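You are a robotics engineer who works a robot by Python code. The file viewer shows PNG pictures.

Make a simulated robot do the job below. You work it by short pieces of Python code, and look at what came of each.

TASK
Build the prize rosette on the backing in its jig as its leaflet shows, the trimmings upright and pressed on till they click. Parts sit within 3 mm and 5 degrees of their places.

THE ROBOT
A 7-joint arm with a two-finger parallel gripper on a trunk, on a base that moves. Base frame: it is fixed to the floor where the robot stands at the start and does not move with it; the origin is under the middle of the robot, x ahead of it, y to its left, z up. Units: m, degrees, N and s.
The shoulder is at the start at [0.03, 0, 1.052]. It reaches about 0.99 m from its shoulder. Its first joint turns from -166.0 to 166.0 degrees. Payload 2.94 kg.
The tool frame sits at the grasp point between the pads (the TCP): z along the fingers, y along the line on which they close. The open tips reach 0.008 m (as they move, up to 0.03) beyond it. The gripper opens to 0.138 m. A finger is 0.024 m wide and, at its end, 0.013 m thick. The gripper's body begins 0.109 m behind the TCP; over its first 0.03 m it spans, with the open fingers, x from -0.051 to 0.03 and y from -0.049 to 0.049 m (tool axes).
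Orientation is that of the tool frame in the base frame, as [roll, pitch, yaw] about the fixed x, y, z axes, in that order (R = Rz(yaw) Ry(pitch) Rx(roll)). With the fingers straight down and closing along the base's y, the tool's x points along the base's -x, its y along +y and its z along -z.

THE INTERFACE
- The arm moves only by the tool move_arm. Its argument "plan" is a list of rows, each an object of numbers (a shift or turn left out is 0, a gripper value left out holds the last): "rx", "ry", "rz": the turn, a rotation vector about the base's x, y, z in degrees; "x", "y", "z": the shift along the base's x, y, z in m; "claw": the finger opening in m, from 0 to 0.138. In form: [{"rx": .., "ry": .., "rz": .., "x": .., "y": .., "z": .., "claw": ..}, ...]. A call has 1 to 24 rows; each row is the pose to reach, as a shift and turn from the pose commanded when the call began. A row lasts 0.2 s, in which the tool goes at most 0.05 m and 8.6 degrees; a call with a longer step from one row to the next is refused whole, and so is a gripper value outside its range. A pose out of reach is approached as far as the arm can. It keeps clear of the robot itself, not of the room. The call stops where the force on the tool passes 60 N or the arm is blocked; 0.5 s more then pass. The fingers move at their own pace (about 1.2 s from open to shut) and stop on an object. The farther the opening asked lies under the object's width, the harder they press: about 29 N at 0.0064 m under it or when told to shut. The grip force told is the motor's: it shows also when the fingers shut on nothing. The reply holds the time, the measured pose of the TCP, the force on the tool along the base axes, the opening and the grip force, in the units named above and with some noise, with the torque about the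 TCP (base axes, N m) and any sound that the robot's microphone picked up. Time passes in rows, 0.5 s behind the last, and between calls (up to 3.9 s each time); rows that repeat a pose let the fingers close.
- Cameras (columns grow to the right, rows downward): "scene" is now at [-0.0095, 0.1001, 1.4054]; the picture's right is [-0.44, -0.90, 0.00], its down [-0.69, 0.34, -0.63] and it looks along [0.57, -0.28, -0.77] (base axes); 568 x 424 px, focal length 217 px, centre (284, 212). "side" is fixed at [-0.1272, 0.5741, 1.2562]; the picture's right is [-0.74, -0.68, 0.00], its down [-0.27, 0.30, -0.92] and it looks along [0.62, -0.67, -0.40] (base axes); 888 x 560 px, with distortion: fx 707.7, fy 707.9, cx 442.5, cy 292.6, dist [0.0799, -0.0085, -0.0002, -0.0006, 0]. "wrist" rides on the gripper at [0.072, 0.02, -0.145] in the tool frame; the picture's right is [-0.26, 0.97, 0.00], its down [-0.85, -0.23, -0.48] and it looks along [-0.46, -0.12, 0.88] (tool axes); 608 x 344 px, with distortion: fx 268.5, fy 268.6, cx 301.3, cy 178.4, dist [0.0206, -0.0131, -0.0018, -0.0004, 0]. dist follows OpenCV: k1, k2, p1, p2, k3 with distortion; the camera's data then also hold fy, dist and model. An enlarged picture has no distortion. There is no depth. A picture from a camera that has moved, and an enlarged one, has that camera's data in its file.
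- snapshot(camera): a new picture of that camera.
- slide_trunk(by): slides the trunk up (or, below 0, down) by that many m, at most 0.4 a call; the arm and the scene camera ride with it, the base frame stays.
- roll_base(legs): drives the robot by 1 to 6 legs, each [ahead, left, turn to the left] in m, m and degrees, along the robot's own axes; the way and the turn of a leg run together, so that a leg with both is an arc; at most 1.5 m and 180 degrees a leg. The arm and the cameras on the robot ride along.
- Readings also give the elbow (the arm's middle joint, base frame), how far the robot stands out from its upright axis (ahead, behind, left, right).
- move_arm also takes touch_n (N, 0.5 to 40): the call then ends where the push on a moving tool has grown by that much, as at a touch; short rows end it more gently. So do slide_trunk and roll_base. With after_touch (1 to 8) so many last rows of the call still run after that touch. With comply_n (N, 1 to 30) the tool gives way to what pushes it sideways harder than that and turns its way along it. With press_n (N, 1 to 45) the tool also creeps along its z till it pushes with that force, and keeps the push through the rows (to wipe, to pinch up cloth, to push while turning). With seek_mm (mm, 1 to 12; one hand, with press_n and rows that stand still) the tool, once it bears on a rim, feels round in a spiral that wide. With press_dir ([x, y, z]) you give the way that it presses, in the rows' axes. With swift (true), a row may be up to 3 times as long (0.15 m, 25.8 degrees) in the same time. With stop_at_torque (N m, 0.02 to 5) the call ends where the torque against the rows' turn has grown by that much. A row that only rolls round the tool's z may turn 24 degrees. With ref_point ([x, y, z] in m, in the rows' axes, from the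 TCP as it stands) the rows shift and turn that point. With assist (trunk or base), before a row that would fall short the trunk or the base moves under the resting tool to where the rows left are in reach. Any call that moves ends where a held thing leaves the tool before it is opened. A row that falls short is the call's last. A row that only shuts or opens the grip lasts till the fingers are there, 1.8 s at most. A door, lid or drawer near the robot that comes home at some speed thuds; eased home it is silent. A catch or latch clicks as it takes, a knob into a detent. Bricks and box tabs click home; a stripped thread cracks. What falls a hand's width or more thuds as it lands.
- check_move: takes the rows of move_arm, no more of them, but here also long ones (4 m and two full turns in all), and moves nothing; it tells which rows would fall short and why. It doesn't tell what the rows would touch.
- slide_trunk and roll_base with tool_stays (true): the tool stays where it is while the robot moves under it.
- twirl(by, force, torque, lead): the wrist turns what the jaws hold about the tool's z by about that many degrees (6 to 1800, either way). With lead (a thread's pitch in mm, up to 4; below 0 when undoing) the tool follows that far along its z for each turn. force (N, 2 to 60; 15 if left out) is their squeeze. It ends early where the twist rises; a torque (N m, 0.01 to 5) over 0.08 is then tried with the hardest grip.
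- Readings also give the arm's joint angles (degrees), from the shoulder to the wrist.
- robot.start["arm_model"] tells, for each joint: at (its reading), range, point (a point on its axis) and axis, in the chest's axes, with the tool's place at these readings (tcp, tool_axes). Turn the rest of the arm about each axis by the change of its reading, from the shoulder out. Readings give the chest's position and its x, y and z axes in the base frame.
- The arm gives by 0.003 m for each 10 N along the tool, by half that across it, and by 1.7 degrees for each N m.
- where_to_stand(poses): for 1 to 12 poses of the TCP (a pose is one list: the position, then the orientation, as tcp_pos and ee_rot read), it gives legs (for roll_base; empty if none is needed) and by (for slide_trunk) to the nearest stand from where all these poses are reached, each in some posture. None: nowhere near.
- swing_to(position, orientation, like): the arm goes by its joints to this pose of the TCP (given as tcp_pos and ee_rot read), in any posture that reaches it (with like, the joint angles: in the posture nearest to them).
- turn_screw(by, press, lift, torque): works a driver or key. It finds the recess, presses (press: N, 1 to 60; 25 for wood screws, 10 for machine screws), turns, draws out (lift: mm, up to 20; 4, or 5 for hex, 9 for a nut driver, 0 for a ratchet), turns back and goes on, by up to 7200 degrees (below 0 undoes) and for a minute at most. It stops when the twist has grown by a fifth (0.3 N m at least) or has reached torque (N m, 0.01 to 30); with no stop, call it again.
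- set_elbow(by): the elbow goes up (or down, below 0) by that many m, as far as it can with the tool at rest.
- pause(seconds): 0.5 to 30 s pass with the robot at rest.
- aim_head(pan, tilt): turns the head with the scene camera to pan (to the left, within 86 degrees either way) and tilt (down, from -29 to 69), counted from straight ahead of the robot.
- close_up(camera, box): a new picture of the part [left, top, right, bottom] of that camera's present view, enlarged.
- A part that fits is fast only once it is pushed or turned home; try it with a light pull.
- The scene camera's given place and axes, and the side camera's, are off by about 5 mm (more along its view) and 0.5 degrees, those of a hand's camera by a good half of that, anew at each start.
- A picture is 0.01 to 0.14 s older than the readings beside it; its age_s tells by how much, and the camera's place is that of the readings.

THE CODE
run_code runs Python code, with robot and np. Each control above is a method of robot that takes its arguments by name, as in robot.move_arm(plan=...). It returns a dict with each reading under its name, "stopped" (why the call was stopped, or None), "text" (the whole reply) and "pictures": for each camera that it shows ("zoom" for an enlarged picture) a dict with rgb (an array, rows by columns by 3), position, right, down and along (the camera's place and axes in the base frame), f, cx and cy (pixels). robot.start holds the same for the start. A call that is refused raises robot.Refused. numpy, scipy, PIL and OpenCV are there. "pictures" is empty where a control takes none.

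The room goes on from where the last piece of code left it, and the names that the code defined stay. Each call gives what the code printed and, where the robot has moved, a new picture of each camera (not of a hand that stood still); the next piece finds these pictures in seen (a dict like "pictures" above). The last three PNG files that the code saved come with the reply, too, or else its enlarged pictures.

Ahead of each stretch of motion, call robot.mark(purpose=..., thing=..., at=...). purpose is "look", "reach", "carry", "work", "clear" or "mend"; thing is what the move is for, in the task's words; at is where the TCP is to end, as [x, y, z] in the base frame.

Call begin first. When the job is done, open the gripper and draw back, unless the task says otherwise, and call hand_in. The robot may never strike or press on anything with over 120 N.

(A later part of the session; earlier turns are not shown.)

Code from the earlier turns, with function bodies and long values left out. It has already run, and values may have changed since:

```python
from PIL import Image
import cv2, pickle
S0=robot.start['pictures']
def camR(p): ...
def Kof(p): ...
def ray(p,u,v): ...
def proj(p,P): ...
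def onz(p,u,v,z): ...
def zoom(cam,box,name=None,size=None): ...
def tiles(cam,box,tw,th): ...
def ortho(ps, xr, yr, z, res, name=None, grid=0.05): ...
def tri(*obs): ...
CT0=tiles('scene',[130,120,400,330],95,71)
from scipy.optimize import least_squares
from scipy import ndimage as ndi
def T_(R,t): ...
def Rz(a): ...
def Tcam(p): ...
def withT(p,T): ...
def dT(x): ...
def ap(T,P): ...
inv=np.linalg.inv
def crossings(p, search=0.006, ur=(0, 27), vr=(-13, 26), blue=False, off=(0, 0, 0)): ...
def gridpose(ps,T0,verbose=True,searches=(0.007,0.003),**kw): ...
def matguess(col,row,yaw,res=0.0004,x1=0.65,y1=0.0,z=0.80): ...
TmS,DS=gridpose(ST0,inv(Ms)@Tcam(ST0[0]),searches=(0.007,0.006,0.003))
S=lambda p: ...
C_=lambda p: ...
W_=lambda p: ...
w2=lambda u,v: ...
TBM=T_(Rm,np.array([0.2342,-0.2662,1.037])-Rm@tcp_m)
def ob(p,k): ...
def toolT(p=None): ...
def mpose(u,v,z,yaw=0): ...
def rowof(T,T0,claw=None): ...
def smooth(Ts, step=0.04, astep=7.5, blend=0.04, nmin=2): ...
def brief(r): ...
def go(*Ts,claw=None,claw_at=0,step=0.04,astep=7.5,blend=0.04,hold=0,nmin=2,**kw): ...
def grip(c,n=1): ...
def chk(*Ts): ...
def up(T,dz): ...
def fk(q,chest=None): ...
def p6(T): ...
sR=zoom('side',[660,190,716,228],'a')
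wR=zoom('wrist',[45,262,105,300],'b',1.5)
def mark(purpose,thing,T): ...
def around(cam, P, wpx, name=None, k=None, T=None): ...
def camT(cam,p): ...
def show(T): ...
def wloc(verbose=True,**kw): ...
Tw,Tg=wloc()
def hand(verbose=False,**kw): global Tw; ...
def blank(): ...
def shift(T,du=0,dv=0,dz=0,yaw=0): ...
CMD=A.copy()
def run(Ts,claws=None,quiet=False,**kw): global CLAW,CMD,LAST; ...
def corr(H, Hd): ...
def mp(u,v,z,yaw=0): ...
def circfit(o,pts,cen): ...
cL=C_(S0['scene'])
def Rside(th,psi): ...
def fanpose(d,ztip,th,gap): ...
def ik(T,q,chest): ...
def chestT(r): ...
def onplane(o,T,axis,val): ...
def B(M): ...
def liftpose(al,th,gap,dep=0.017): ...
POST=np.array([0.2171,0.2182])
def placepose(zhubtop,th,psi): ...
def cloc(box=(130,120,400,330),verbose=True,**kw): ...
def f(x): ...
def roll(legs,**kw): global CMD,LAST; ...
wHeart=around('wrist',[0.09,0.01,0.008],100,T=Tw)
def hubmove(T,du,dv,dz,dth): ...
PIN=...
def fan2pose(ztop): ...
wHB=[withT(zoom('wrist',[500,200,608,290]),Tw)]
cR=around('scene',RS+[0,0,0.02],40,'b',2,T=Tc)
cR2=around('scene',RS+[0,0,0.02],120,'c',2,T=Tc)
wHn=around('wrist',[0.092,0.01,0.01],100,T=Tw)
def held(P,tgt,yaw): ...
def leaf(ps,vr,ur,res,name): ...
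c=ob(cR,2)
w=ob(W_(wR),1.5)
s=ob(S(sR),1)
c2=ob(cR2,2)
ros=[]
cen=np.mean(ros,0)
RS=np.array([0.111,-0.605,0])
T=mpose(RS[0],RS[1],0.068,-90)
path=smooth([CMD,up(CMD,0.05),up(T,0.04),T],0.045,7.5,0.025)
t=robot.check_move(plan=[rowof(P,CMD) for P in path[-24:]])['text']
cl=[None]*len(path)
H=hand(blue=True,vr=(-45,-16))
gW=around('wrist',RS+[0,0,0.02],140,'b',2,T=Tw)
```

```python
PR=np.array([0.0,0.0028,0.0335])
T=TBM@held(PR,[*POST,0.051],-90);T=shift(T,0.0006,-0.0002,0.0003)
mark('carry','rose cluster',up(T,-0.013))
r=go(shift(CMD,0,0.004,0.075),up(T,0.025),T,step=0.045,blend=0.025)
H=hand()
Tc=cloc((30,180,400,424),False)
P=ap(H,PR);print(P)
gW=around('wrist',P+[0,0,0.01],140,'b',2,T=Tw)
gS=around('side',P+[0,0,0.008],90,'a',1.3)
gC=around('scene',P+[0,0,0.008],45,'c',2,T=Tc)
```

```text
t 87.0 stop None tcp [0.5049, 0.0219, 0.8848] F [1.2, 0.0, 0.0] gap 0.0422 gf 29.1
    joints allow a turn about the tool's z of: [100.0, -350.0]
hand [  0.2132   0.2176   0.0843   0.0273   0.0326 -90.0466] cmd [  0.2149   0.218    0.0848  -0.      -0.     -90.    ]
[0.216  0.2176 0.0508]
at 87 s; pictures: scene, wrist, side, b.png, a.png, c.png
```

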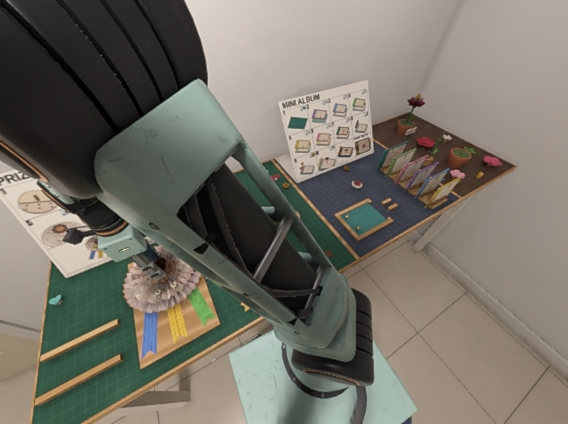

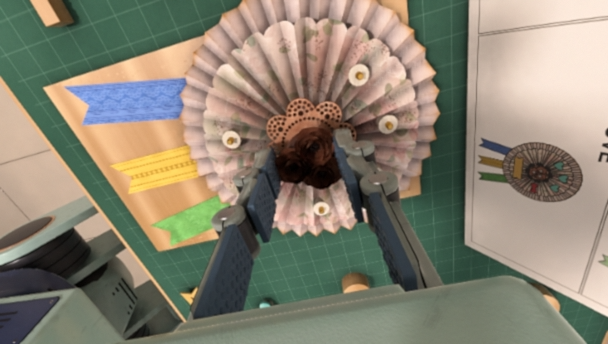

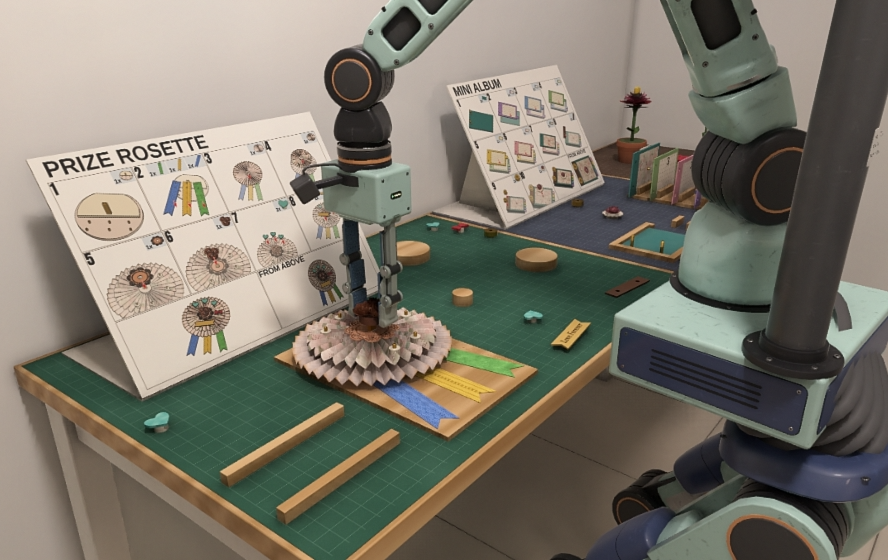

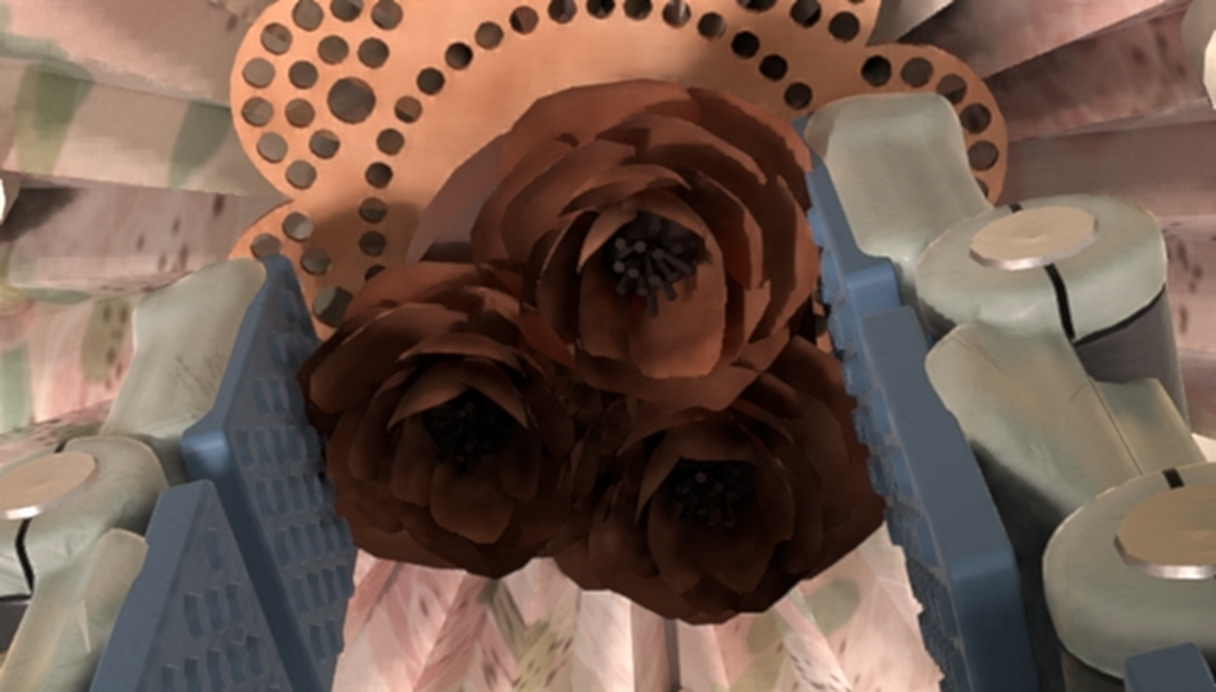

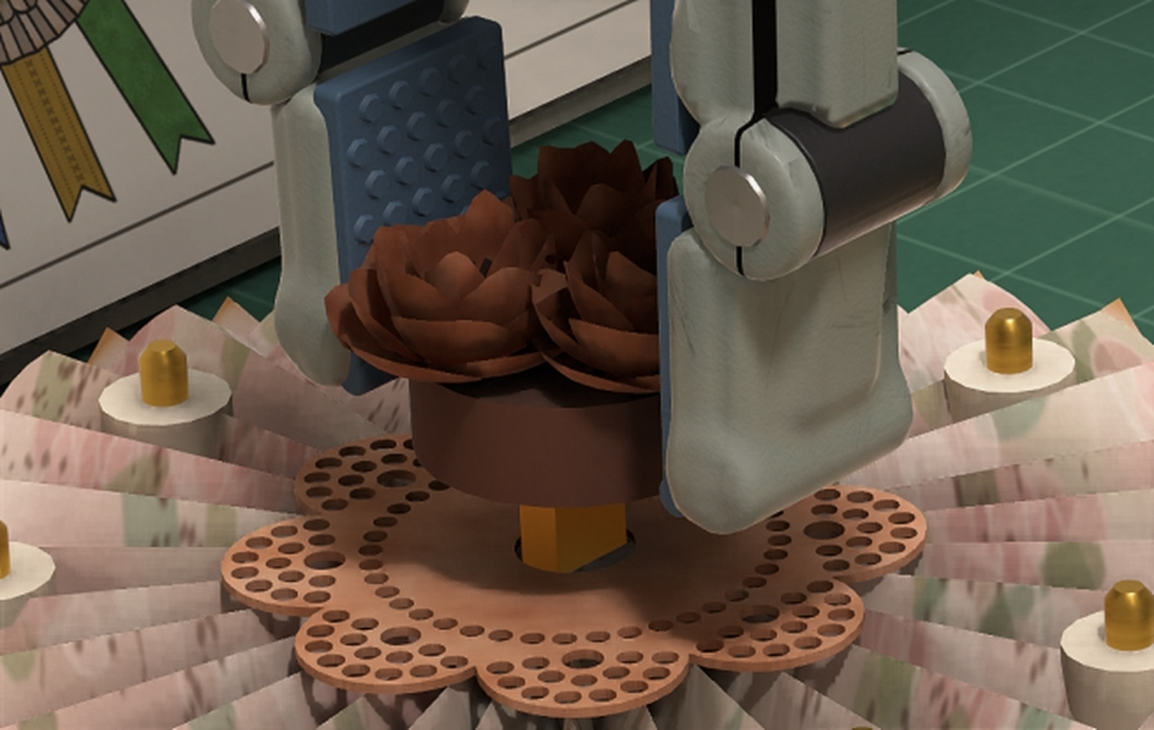

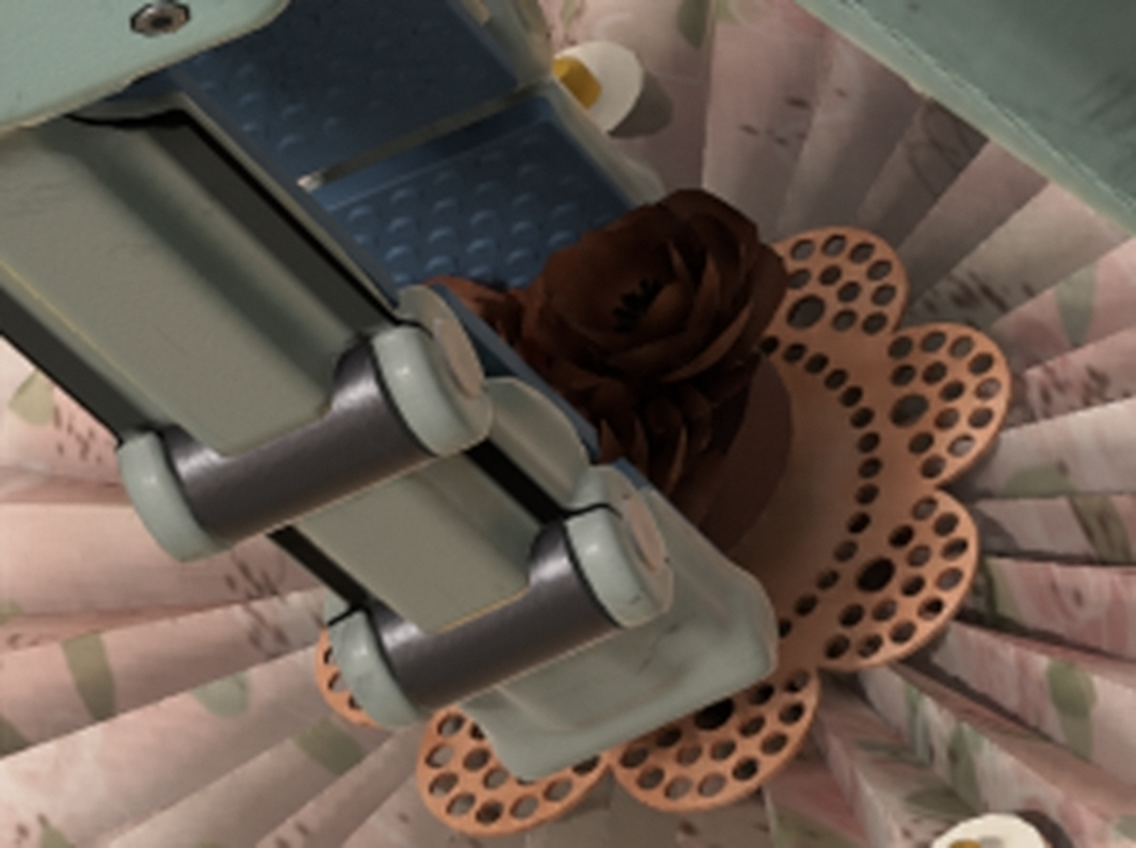

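```python
s=ob(gS,1.3);w=ob(gW,2);c=ob(gC,2)
def fitcirc(obs,x0,fixz=None,fixr=None):
    def f(x):
        z=fixz if fixz is not None else x[2];R=fixr if fixr else x[3]
        return np.r_[[1000*(np.linalg.norm(onz(*o,z)[:2]-x[:2])-R) for o in obs],(x[2:]-x0[2:])*1]
    r=least_squares(f,np.array(x0,float),x_scale=0.001);return r.x,r.fun.round(2)
obs=[s(413,448),s(422,467),s(450,487),s(490,500),s(522,505),s(570,507),s(625,503),s(660,496),w(408,258),w(424,213),w(452,175),w(500,137),c(792,430),c(786,465),c(770,502),c(733,550),c(785,385)]
print(fitcirc(obs,np.r_[P,0.017]));print(fitcirc(obs,np.r_[P,0.017],fixz=P[2]))
print('post',onz(*s(557,573),0.0365))
```

```text
(array([0.2159, 0.2169, 0.0507, 0.017 ]), array([ 0.07,  0.13,  0.1 , -0.02, -0.13, -0.2 ,  0.03,  0.17, -0.09, -0.  , -0.05, -0.04, -0.13, -0.03,  0.09,  0.23, -0.11, -0.  , -0.  ]))
(array([0.2159, 0.2169, 0.0508, 0.017 ]), array([ 0.05,  0.13,  0.12,  0.01, -0.09, -0.15,  0.07,  0.2 , -0.15, -0.06, -0.1 , -0.08, -0.12, -0.03,  0.09,  0.22, -0.11,  0.  ,  0.  ]))
post [0.216  0.2213 0.0365]
at 87 s; pictures: none, as the robot has not moved
```

```python
PR=ap(inv(H),[0.2159,0.2169,0.0508])
A=shift(CMD,0.001,0.001,-0.002)
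mark('work','rose cluster',up(A,-0.011))
r=go(A,up(A,-0.0125),step=0.003,blend=0.001,touch_n=5)
H=hand();print(ap(H,PR))
gS=around('side',[*POST,0.05],90,'a',1.3)
```

```text
t 88.6 stop None tcp [0.5065, 0.0224, 0.8713] F [-1.0, 0.8, 4.2] gap 0.0422 gf 28.4
    joints allow a turn about the tool's z of: [100.0, -350.0]
    heard: snap
hand [  0.2148   0.2186   0.0719   0.0119  -0.2174 -90.0422] cmd [  0.2159   0.219    0.0703  -0.      -0.     -90.    ]
[0.2175 0.2179 0.0384]
at 89 s; pictures: scene, wrist, side, a.png
```

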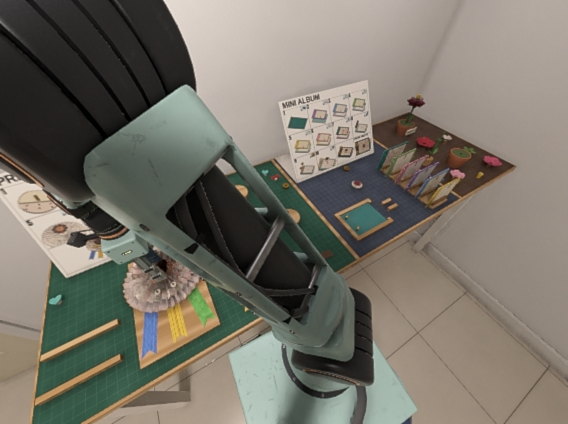

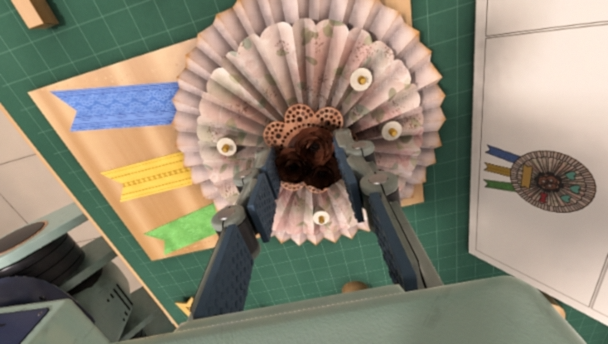

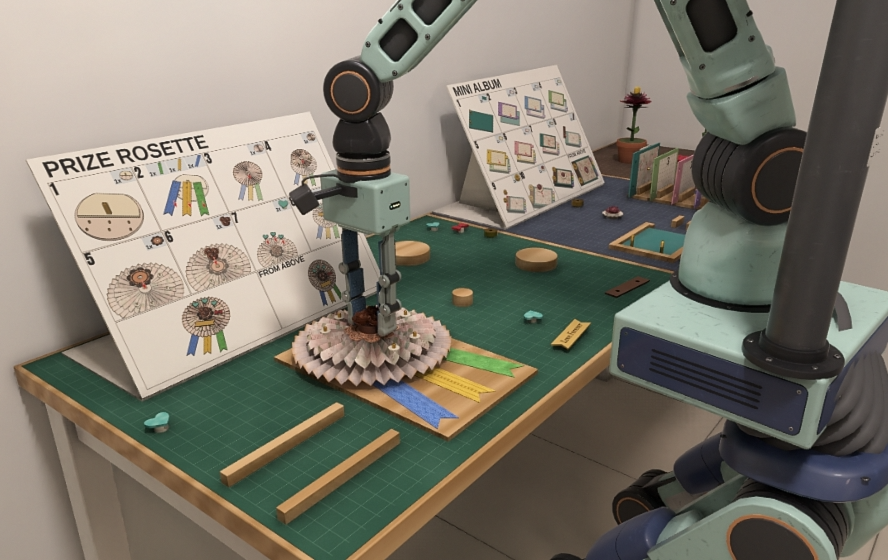

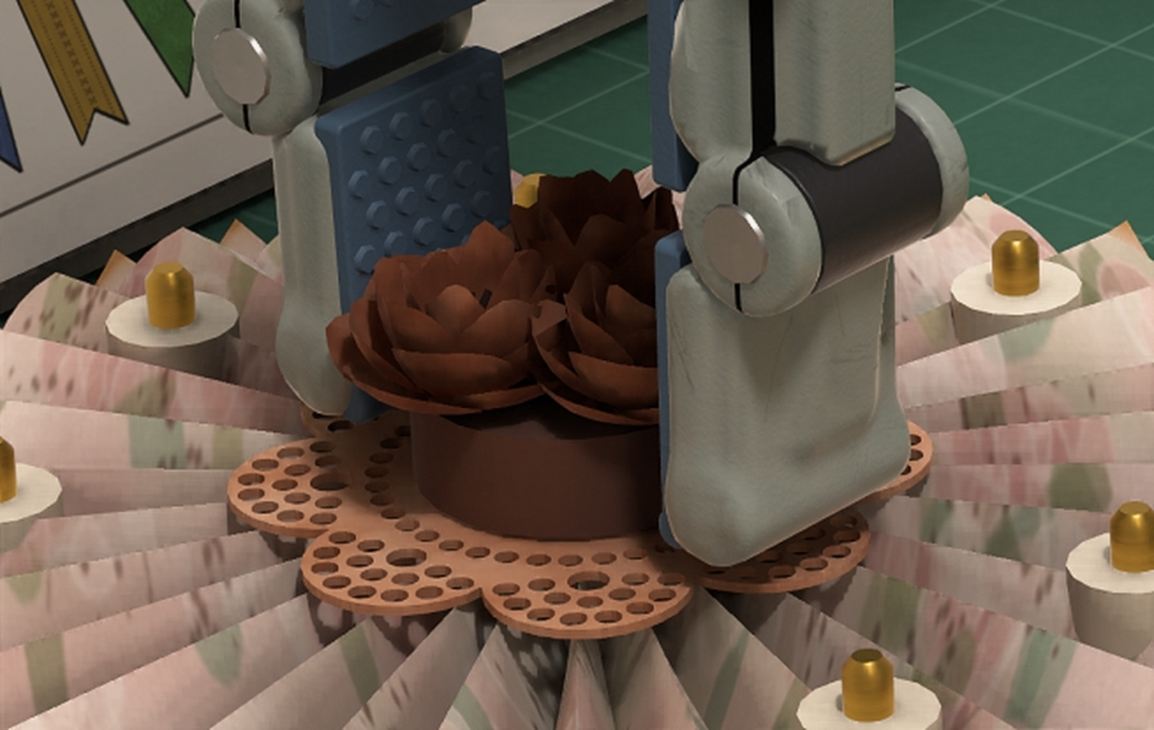

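```python
A=up(CMD,0.002)
r=run([A,A,A]);H=hand();print(ap(H,PR))
sHn=around('side',[0.092,0.01,0.006],50,T=TmS);sHl=around('side',[0.265,0.494,0.006],70,T=TmS);sHf=around('side',[0.45,-0.24,0.006],80,T=TmS)
def sheet(ims,name,cols=None):
    ims=[i['rgb'] if isinstance(i,dict) else i for i in ims];cols=cols or len(ims);h=max(i.shape[0] for i in ims);w=max(i.shape[1] for i in ims)
    o=np.zeros((h*((len(ims)-1)//cols+1),w*cols,3),np.uint8)
    for k,i in enumerate(ims):o[k//cols*h:k//cols*h+i.shape[0],k%cols*w:k%cols*w+i.shape[1]]=i
    Image.fromarray(o).save(name+'.png')
def oc(p,c,z,half=0.025,res=0.0001): return ortho(p,(c[0]-half,c[0]+half),(c[1]-half,c[1]+half),z,res,grid=None)[:int(round(2*half/res)),:int(round(2*half/res))]
cn=(0.092,0.010)
sheet([oc(p,cn,z) for z in(0.011,0) for p in(wHn,wHeart,sHn)],'a',3)
sheet([sHl,sHf],'b',1)
Image.fromarray(wHeart['rgb']).resize((1216,692)).save('c.png')
```

```text
t 89.3 stop None tcp [0.5065, 0.0223, 0.8715] F [-0.5, 0.2, 0.2] gap 0.0422 gf 29.0
    mean force: [-0.35, -0.08, 0.56]
    joints allow a turn about the tool's z of: [100.0, -350.0]
hand [  0.2148   0.2185   0.072    0.0358  -0.1912 -90.0197] cmd [  0.2159   0.219    0.0723  -0.      -0.     -90.    ]
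[0.2176 0.2178 0.0385]
at 89 s; pictures: scene, wrist, side, a.png, b.png, c.png
```

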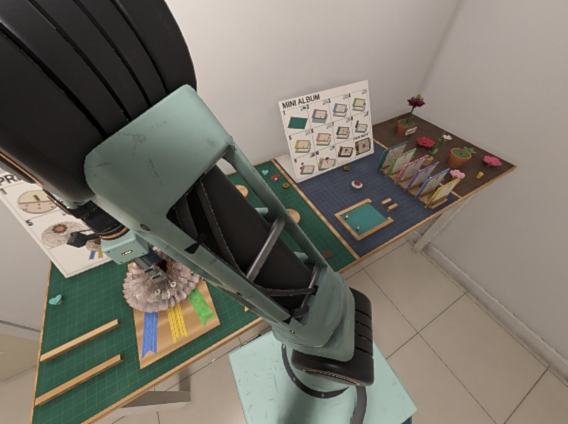

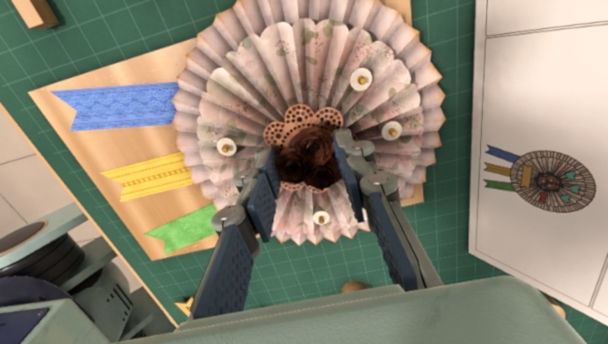

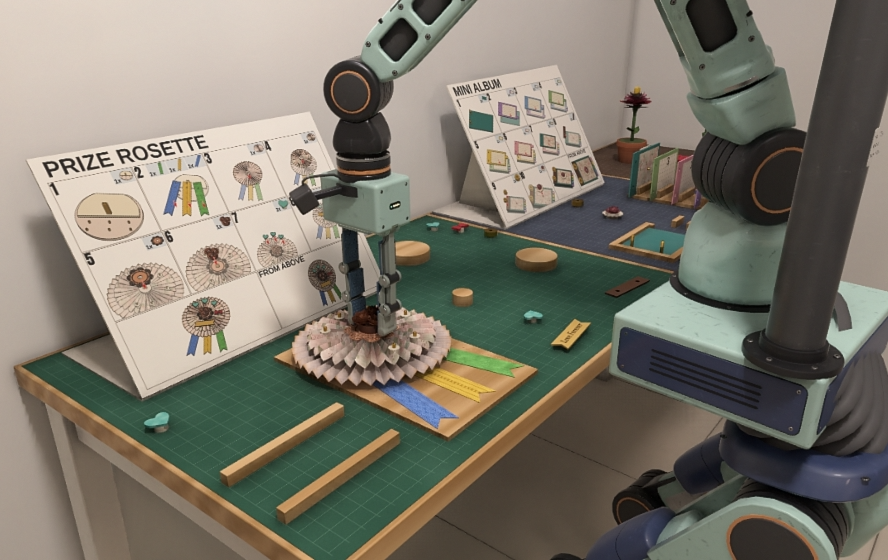

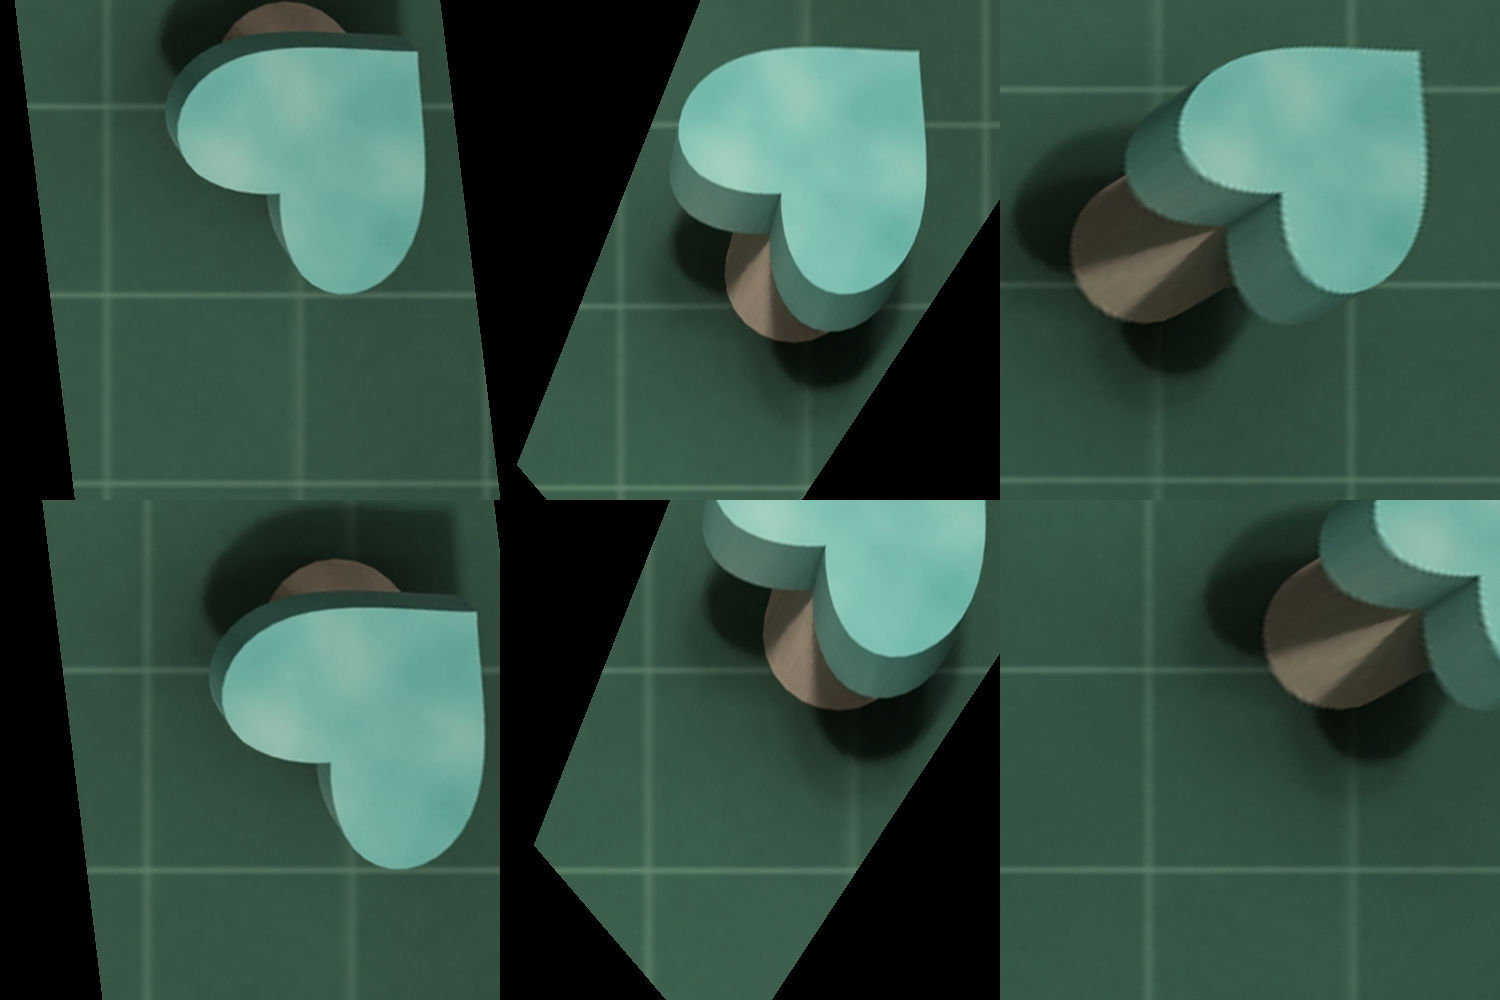

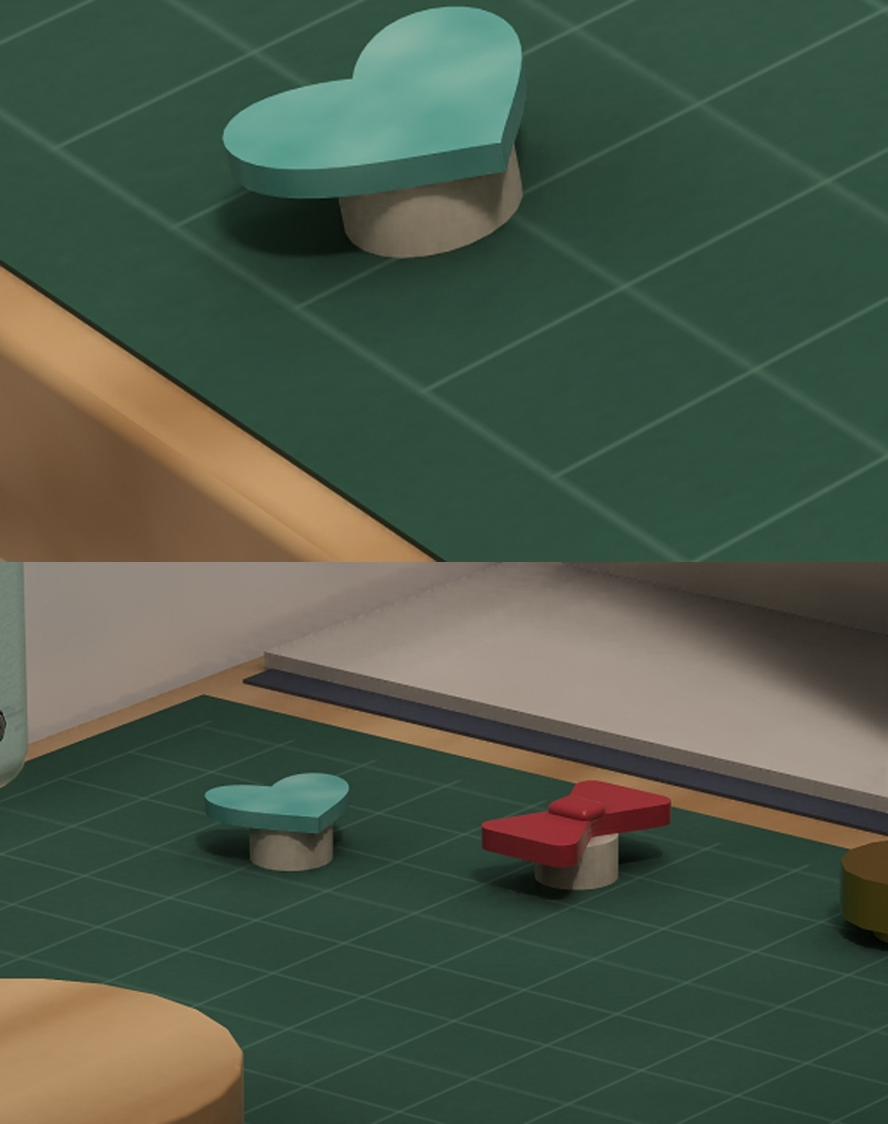

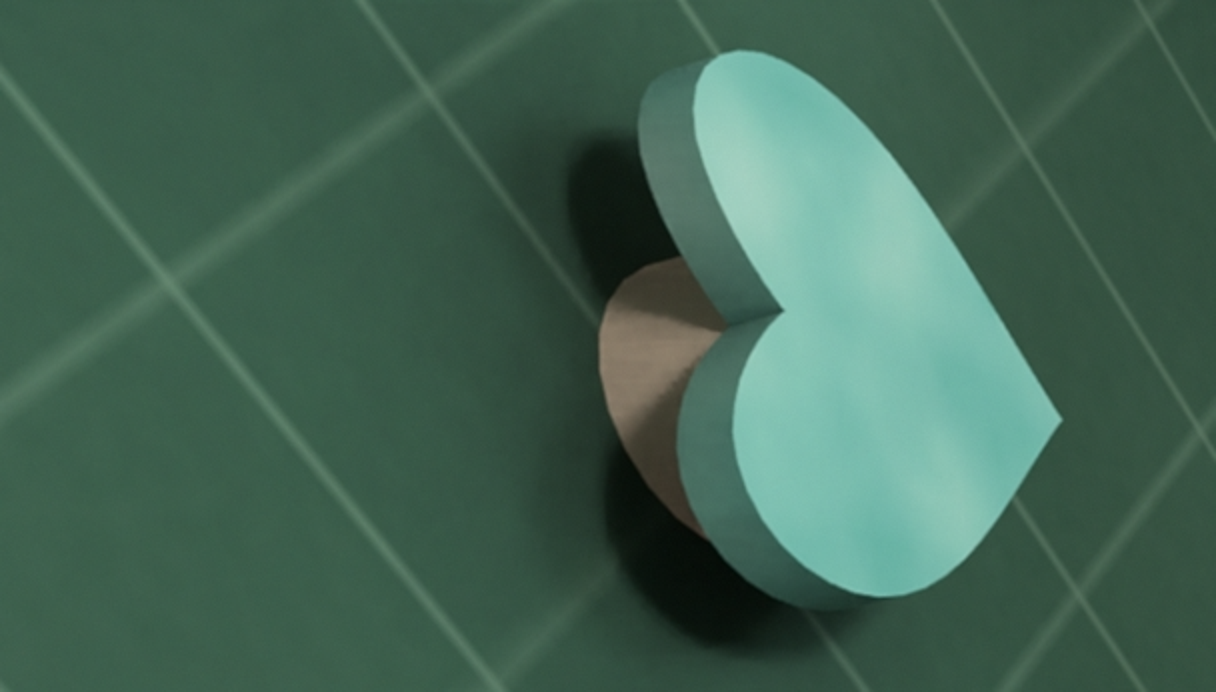

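```python
A=up(CMD,0.0018)
r=run([A,A,A]);H=hand();print(ap(H,PR))
if ap(H,PR)[2]<0.0393:
    mark('clear','rose cluster',up(CMD,0.045));r=grip(0.056)
im=oc(wHeart,cn,0.011,0.03).astype(float)
m=((im[...,1]>150)&(im[...,1]>im[...,0]+20)).astype(np.uint8)
ct=max(cv2.findContours(m,cv2.RETR_EXTERNAL,cv2.CHAIN_APPROX_NONE)[0],key=len)[:,0].astype(float)
pts=np.stack([cn[0]+0.03-ct[:,1]*1e-4,cn[1]+0.03-ct[:,0]*1e-4],1)
R2=lambda a:Rz(a)[:2,:2]
from scipy.spatial import cKDTree
def symerr(x):
    q=(pts-[0.1036,0.0012])@R2(x[0])-[0,x[1]*1e-3];return cKDTree(q).query(q*[1,-1])[0].mean()*1e3
from scipy.optimize import minimize
rr=minimize(symerr,[136,0.05],method='Nelder-Mead');print(rr.x,rr.fun)
HT=(pts-[0.1036,0.0012])@R2(rr.x[0])-[0,rr.x[1]*1e-3];HT=ndi.gaussian_filter1d(HT,2,axis=0,mode='wrap')[::6]
print(HT.min(0),HT.max(0),HT[HT[:,0].argmax()],HT[HT[:,1].argmax()])
def heartfrom(o,tip,notch,z=0.011):
    a,b=onz(*o(*tip),z),onz(*o(*notch),z);d=b-a;print('len',np.linalg.norm(d));return (a+b)/2+d/np.linalg.norm(d)*0.0016,np.degrees(np.arctan2(d[1],d[0]))
HLp=heartfrom(ob(sHl,1),(500,143),(353,79));HFp=heartfrom(ob(sHf,1),(319,818-562),(269,785-562));print(HLp,HFp)
s=ob(sHf,1)
print('album foot',onz(*s(265,668-562),0.0),onz(*s(887,812-562),0.0),'table back',onz(*s(130,712-562),-0.001))
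Tc=cloc((30,180,400,424),False);cHf=around('scene',[0.45,-0.24,0.006],45,T=Tc)
cf=(0.45,-0.24)
sheet([oc(p,cf,0.0115,0.05,0.0002) for p in(sHf,[C_(p) for p in CT0],wHB)]+[oc(p,HLp[0],0.011) for p in(sHl,[C_(p) for p in CT0])]+[oc(sHf,cf,0.0,0.05,0.0002)],'a',3)
sA=zoom('side',[425,70,530,240],'b');print(tri((S(S0['side']),447,85),(cL,323,77)))
```

```text
t 90.0 stop None tcp [0.5063, 0.0227, 0.8732] F [0.3, -0.8, -0.2] gap 0.0422 gf 29.0
    mean force: [-0.25, 0.55, -0.71]
    joints allow a turn about the tool's z of: [100.0, -350.0]
hand [  0.2149   0.2185   0.0737  -0.0051   0.018  -90.0352] cmd [  0.2159   0.219    0.0741  -0.      -0.     -90.    ]
[0.2175 0.2178 0.0402]
[135.9517  -0.0145] 0.04423143462275564
[-0.0114 -0.0135] [0.0125 0.0135] [ 0.0125 -0.0073] [0.0056 0.0135]
len 0.019638436713380118
len 0.021148534543887043
(array([0.2839, 0.484 , 0.011 ]), np.float64(7.19147949538223)) (array([ 0.4772, -0.2308,  0.011 ]), np.float64(-25.58947002617909))
album foot [ 0.5531 -0.316  -0.    ] [ 0.4062 -0.3172 -0.    ] table back [ 0.558 -0.281 -0.001]
(array([ 0.5162, -0.3247,  0.2639]), [1.0, 1.0])
at 90 s; pictures: scene, wrist, side, a.png, b.png
```

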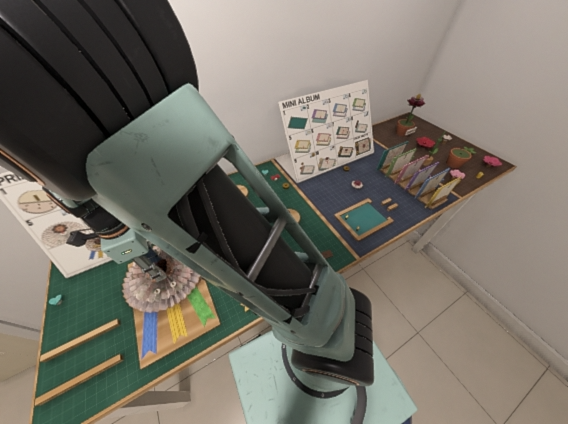

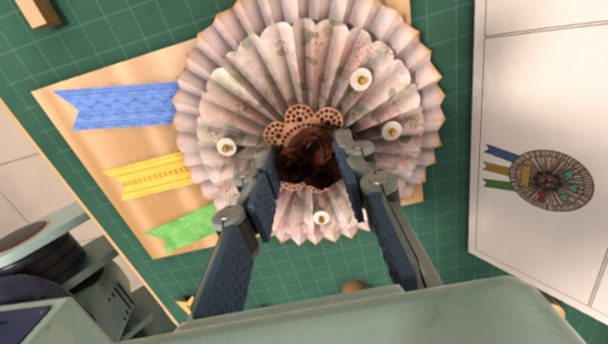

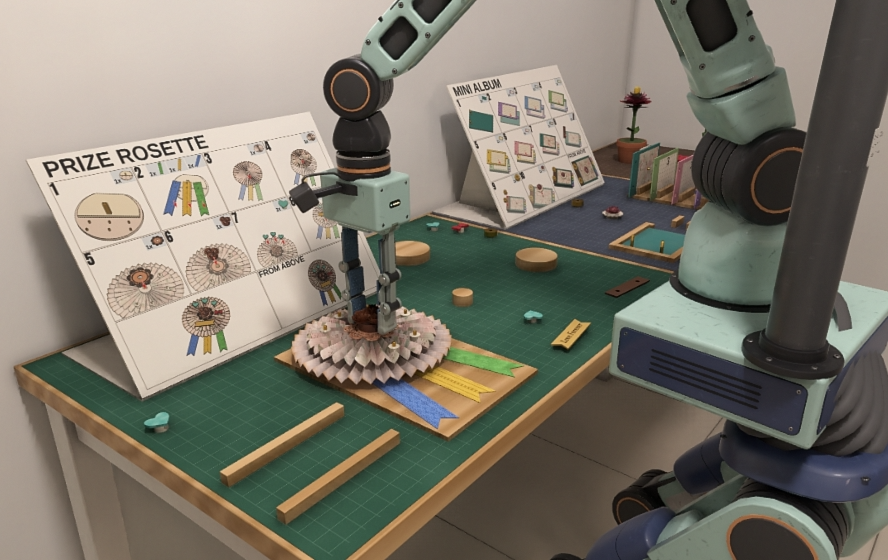

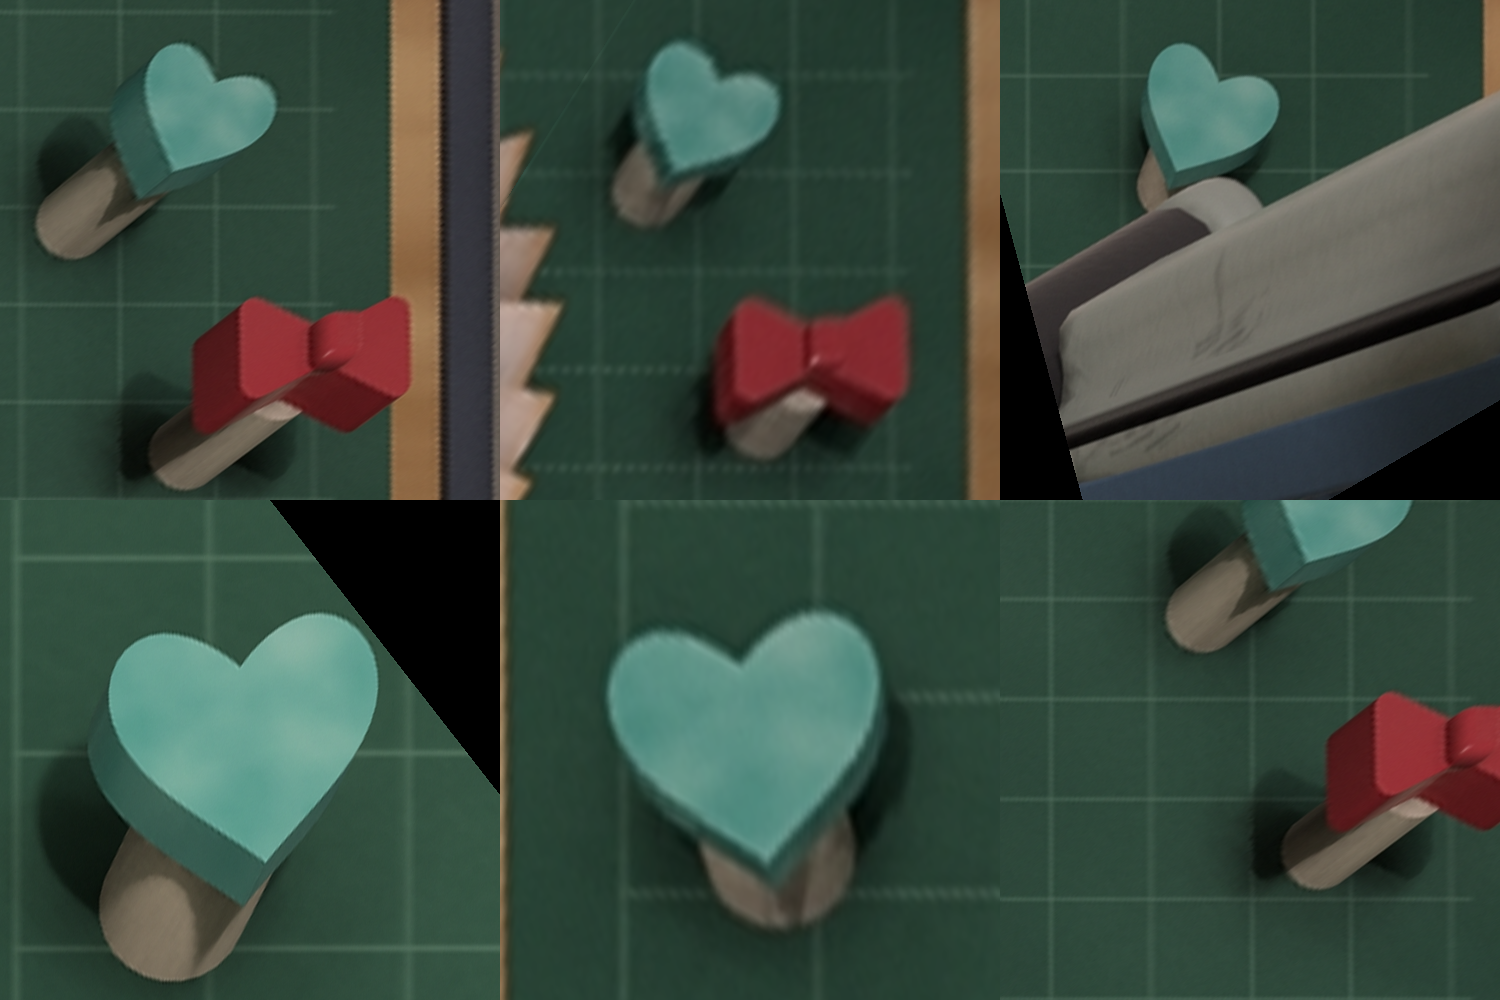

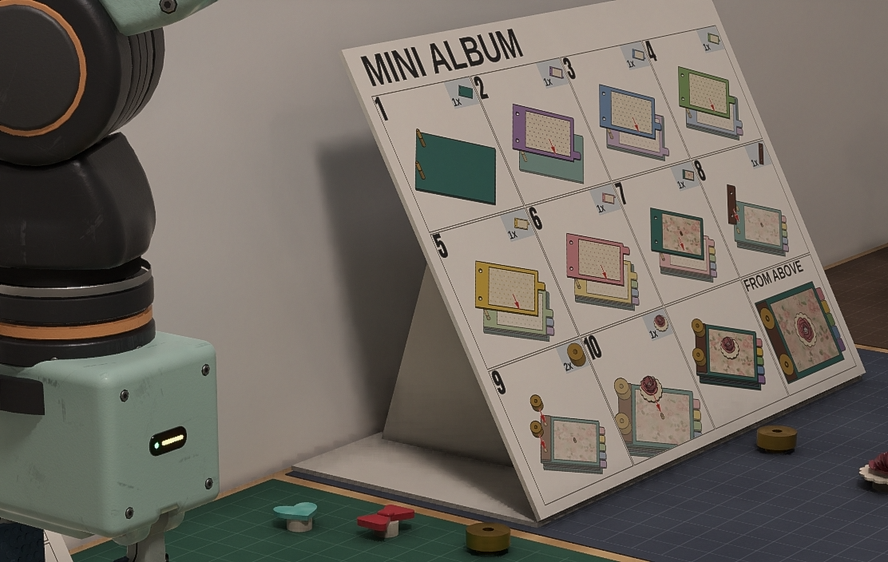

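```python
g2=around('side',[*POST,0.05],90,None)
sheet([gS,g2],'a',1)
g3=around('side',[0.13,0.218,0.02],260,'b',1.5)
```

```text
at 90 s; pictures: a.png, b.png
```

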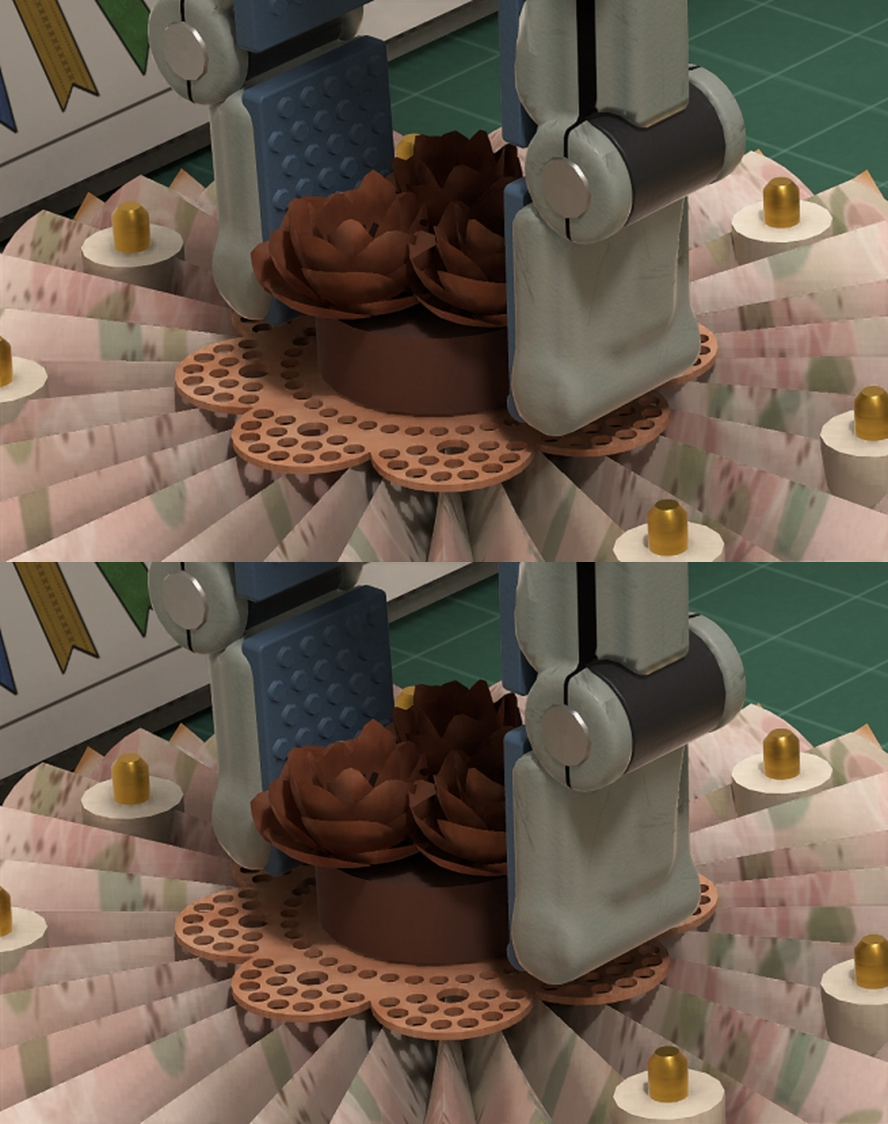

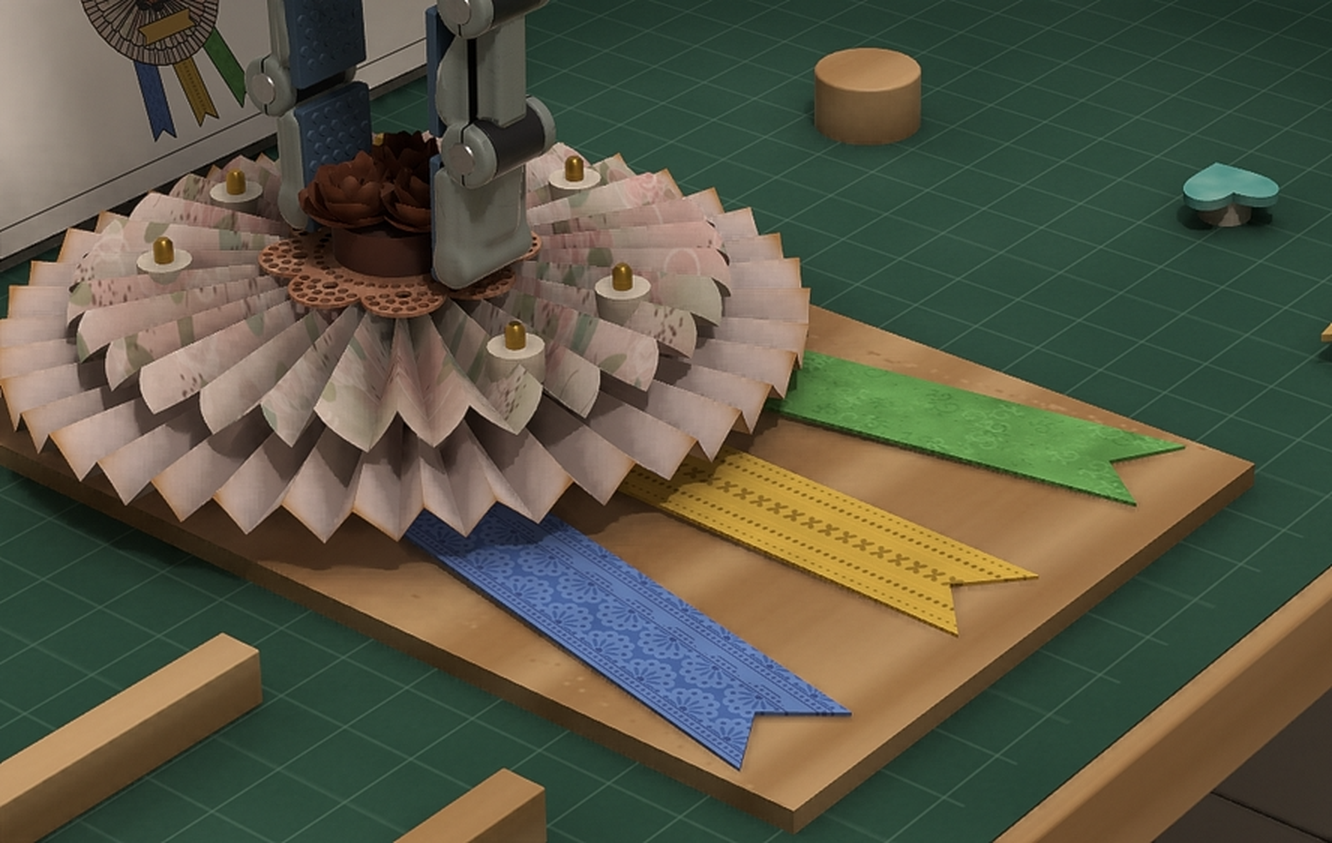

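```python
A=up(CMD,-0.0024)
r=run([up(CMD,-0.0014),A])
mark('clear','rose cluster',up(CMD,0.045));r=grip(0.054)
H=hand();print(ap(H,PR))
gW=around('wrist',[*POST,0.04],330,'b',2.2,T=Tw)
print({k:(proj(gW,np.r_[POST+v,0.0365])*2.2).round(0) for k,v in PIN.items()})
im=S0['scene']['rgb'][250:370,0:180];Image.fromarray(im).resize((1080,720),Image.BICUBIC).save('a.png')
```

```text
t 90.5 stop None tcp [0.5079, 0.0235, 0.8714] F [-1.5, 0.5, 1.0] gap 0.0422 gf 28.4
    joints allow a turn about the tool's z of: [100.0, -350.0]
t 91.1 stop None tcp [0.5077, 0.0221, 0.8701] F [-0.9, 0.3, 0.1] gap 0.0534 gf 0.0
    mean force: [-0.47, 0.16, -0.08]
    joints allow a turn about the tool's z of: [100.0, -350.0]
hand [  0.2151   0.219    0.071    0.0355  -0.1435 -90.0153] cmd [  0.2159   0.219    0.0717  -0.      -0.     -90.    ]
[0.2178 0.2182 0.0376]
{'HL': array([872.,  77.]), 'HM': array([998., 285.]), 'HR': array([941., 498.]), 'BOW': array([713., 638.]), 'BR': array([406., 532.]), 'BL': array([326., 349.])}
at 91 s; pictures: scene, wrist, side, b.png, a.png
```

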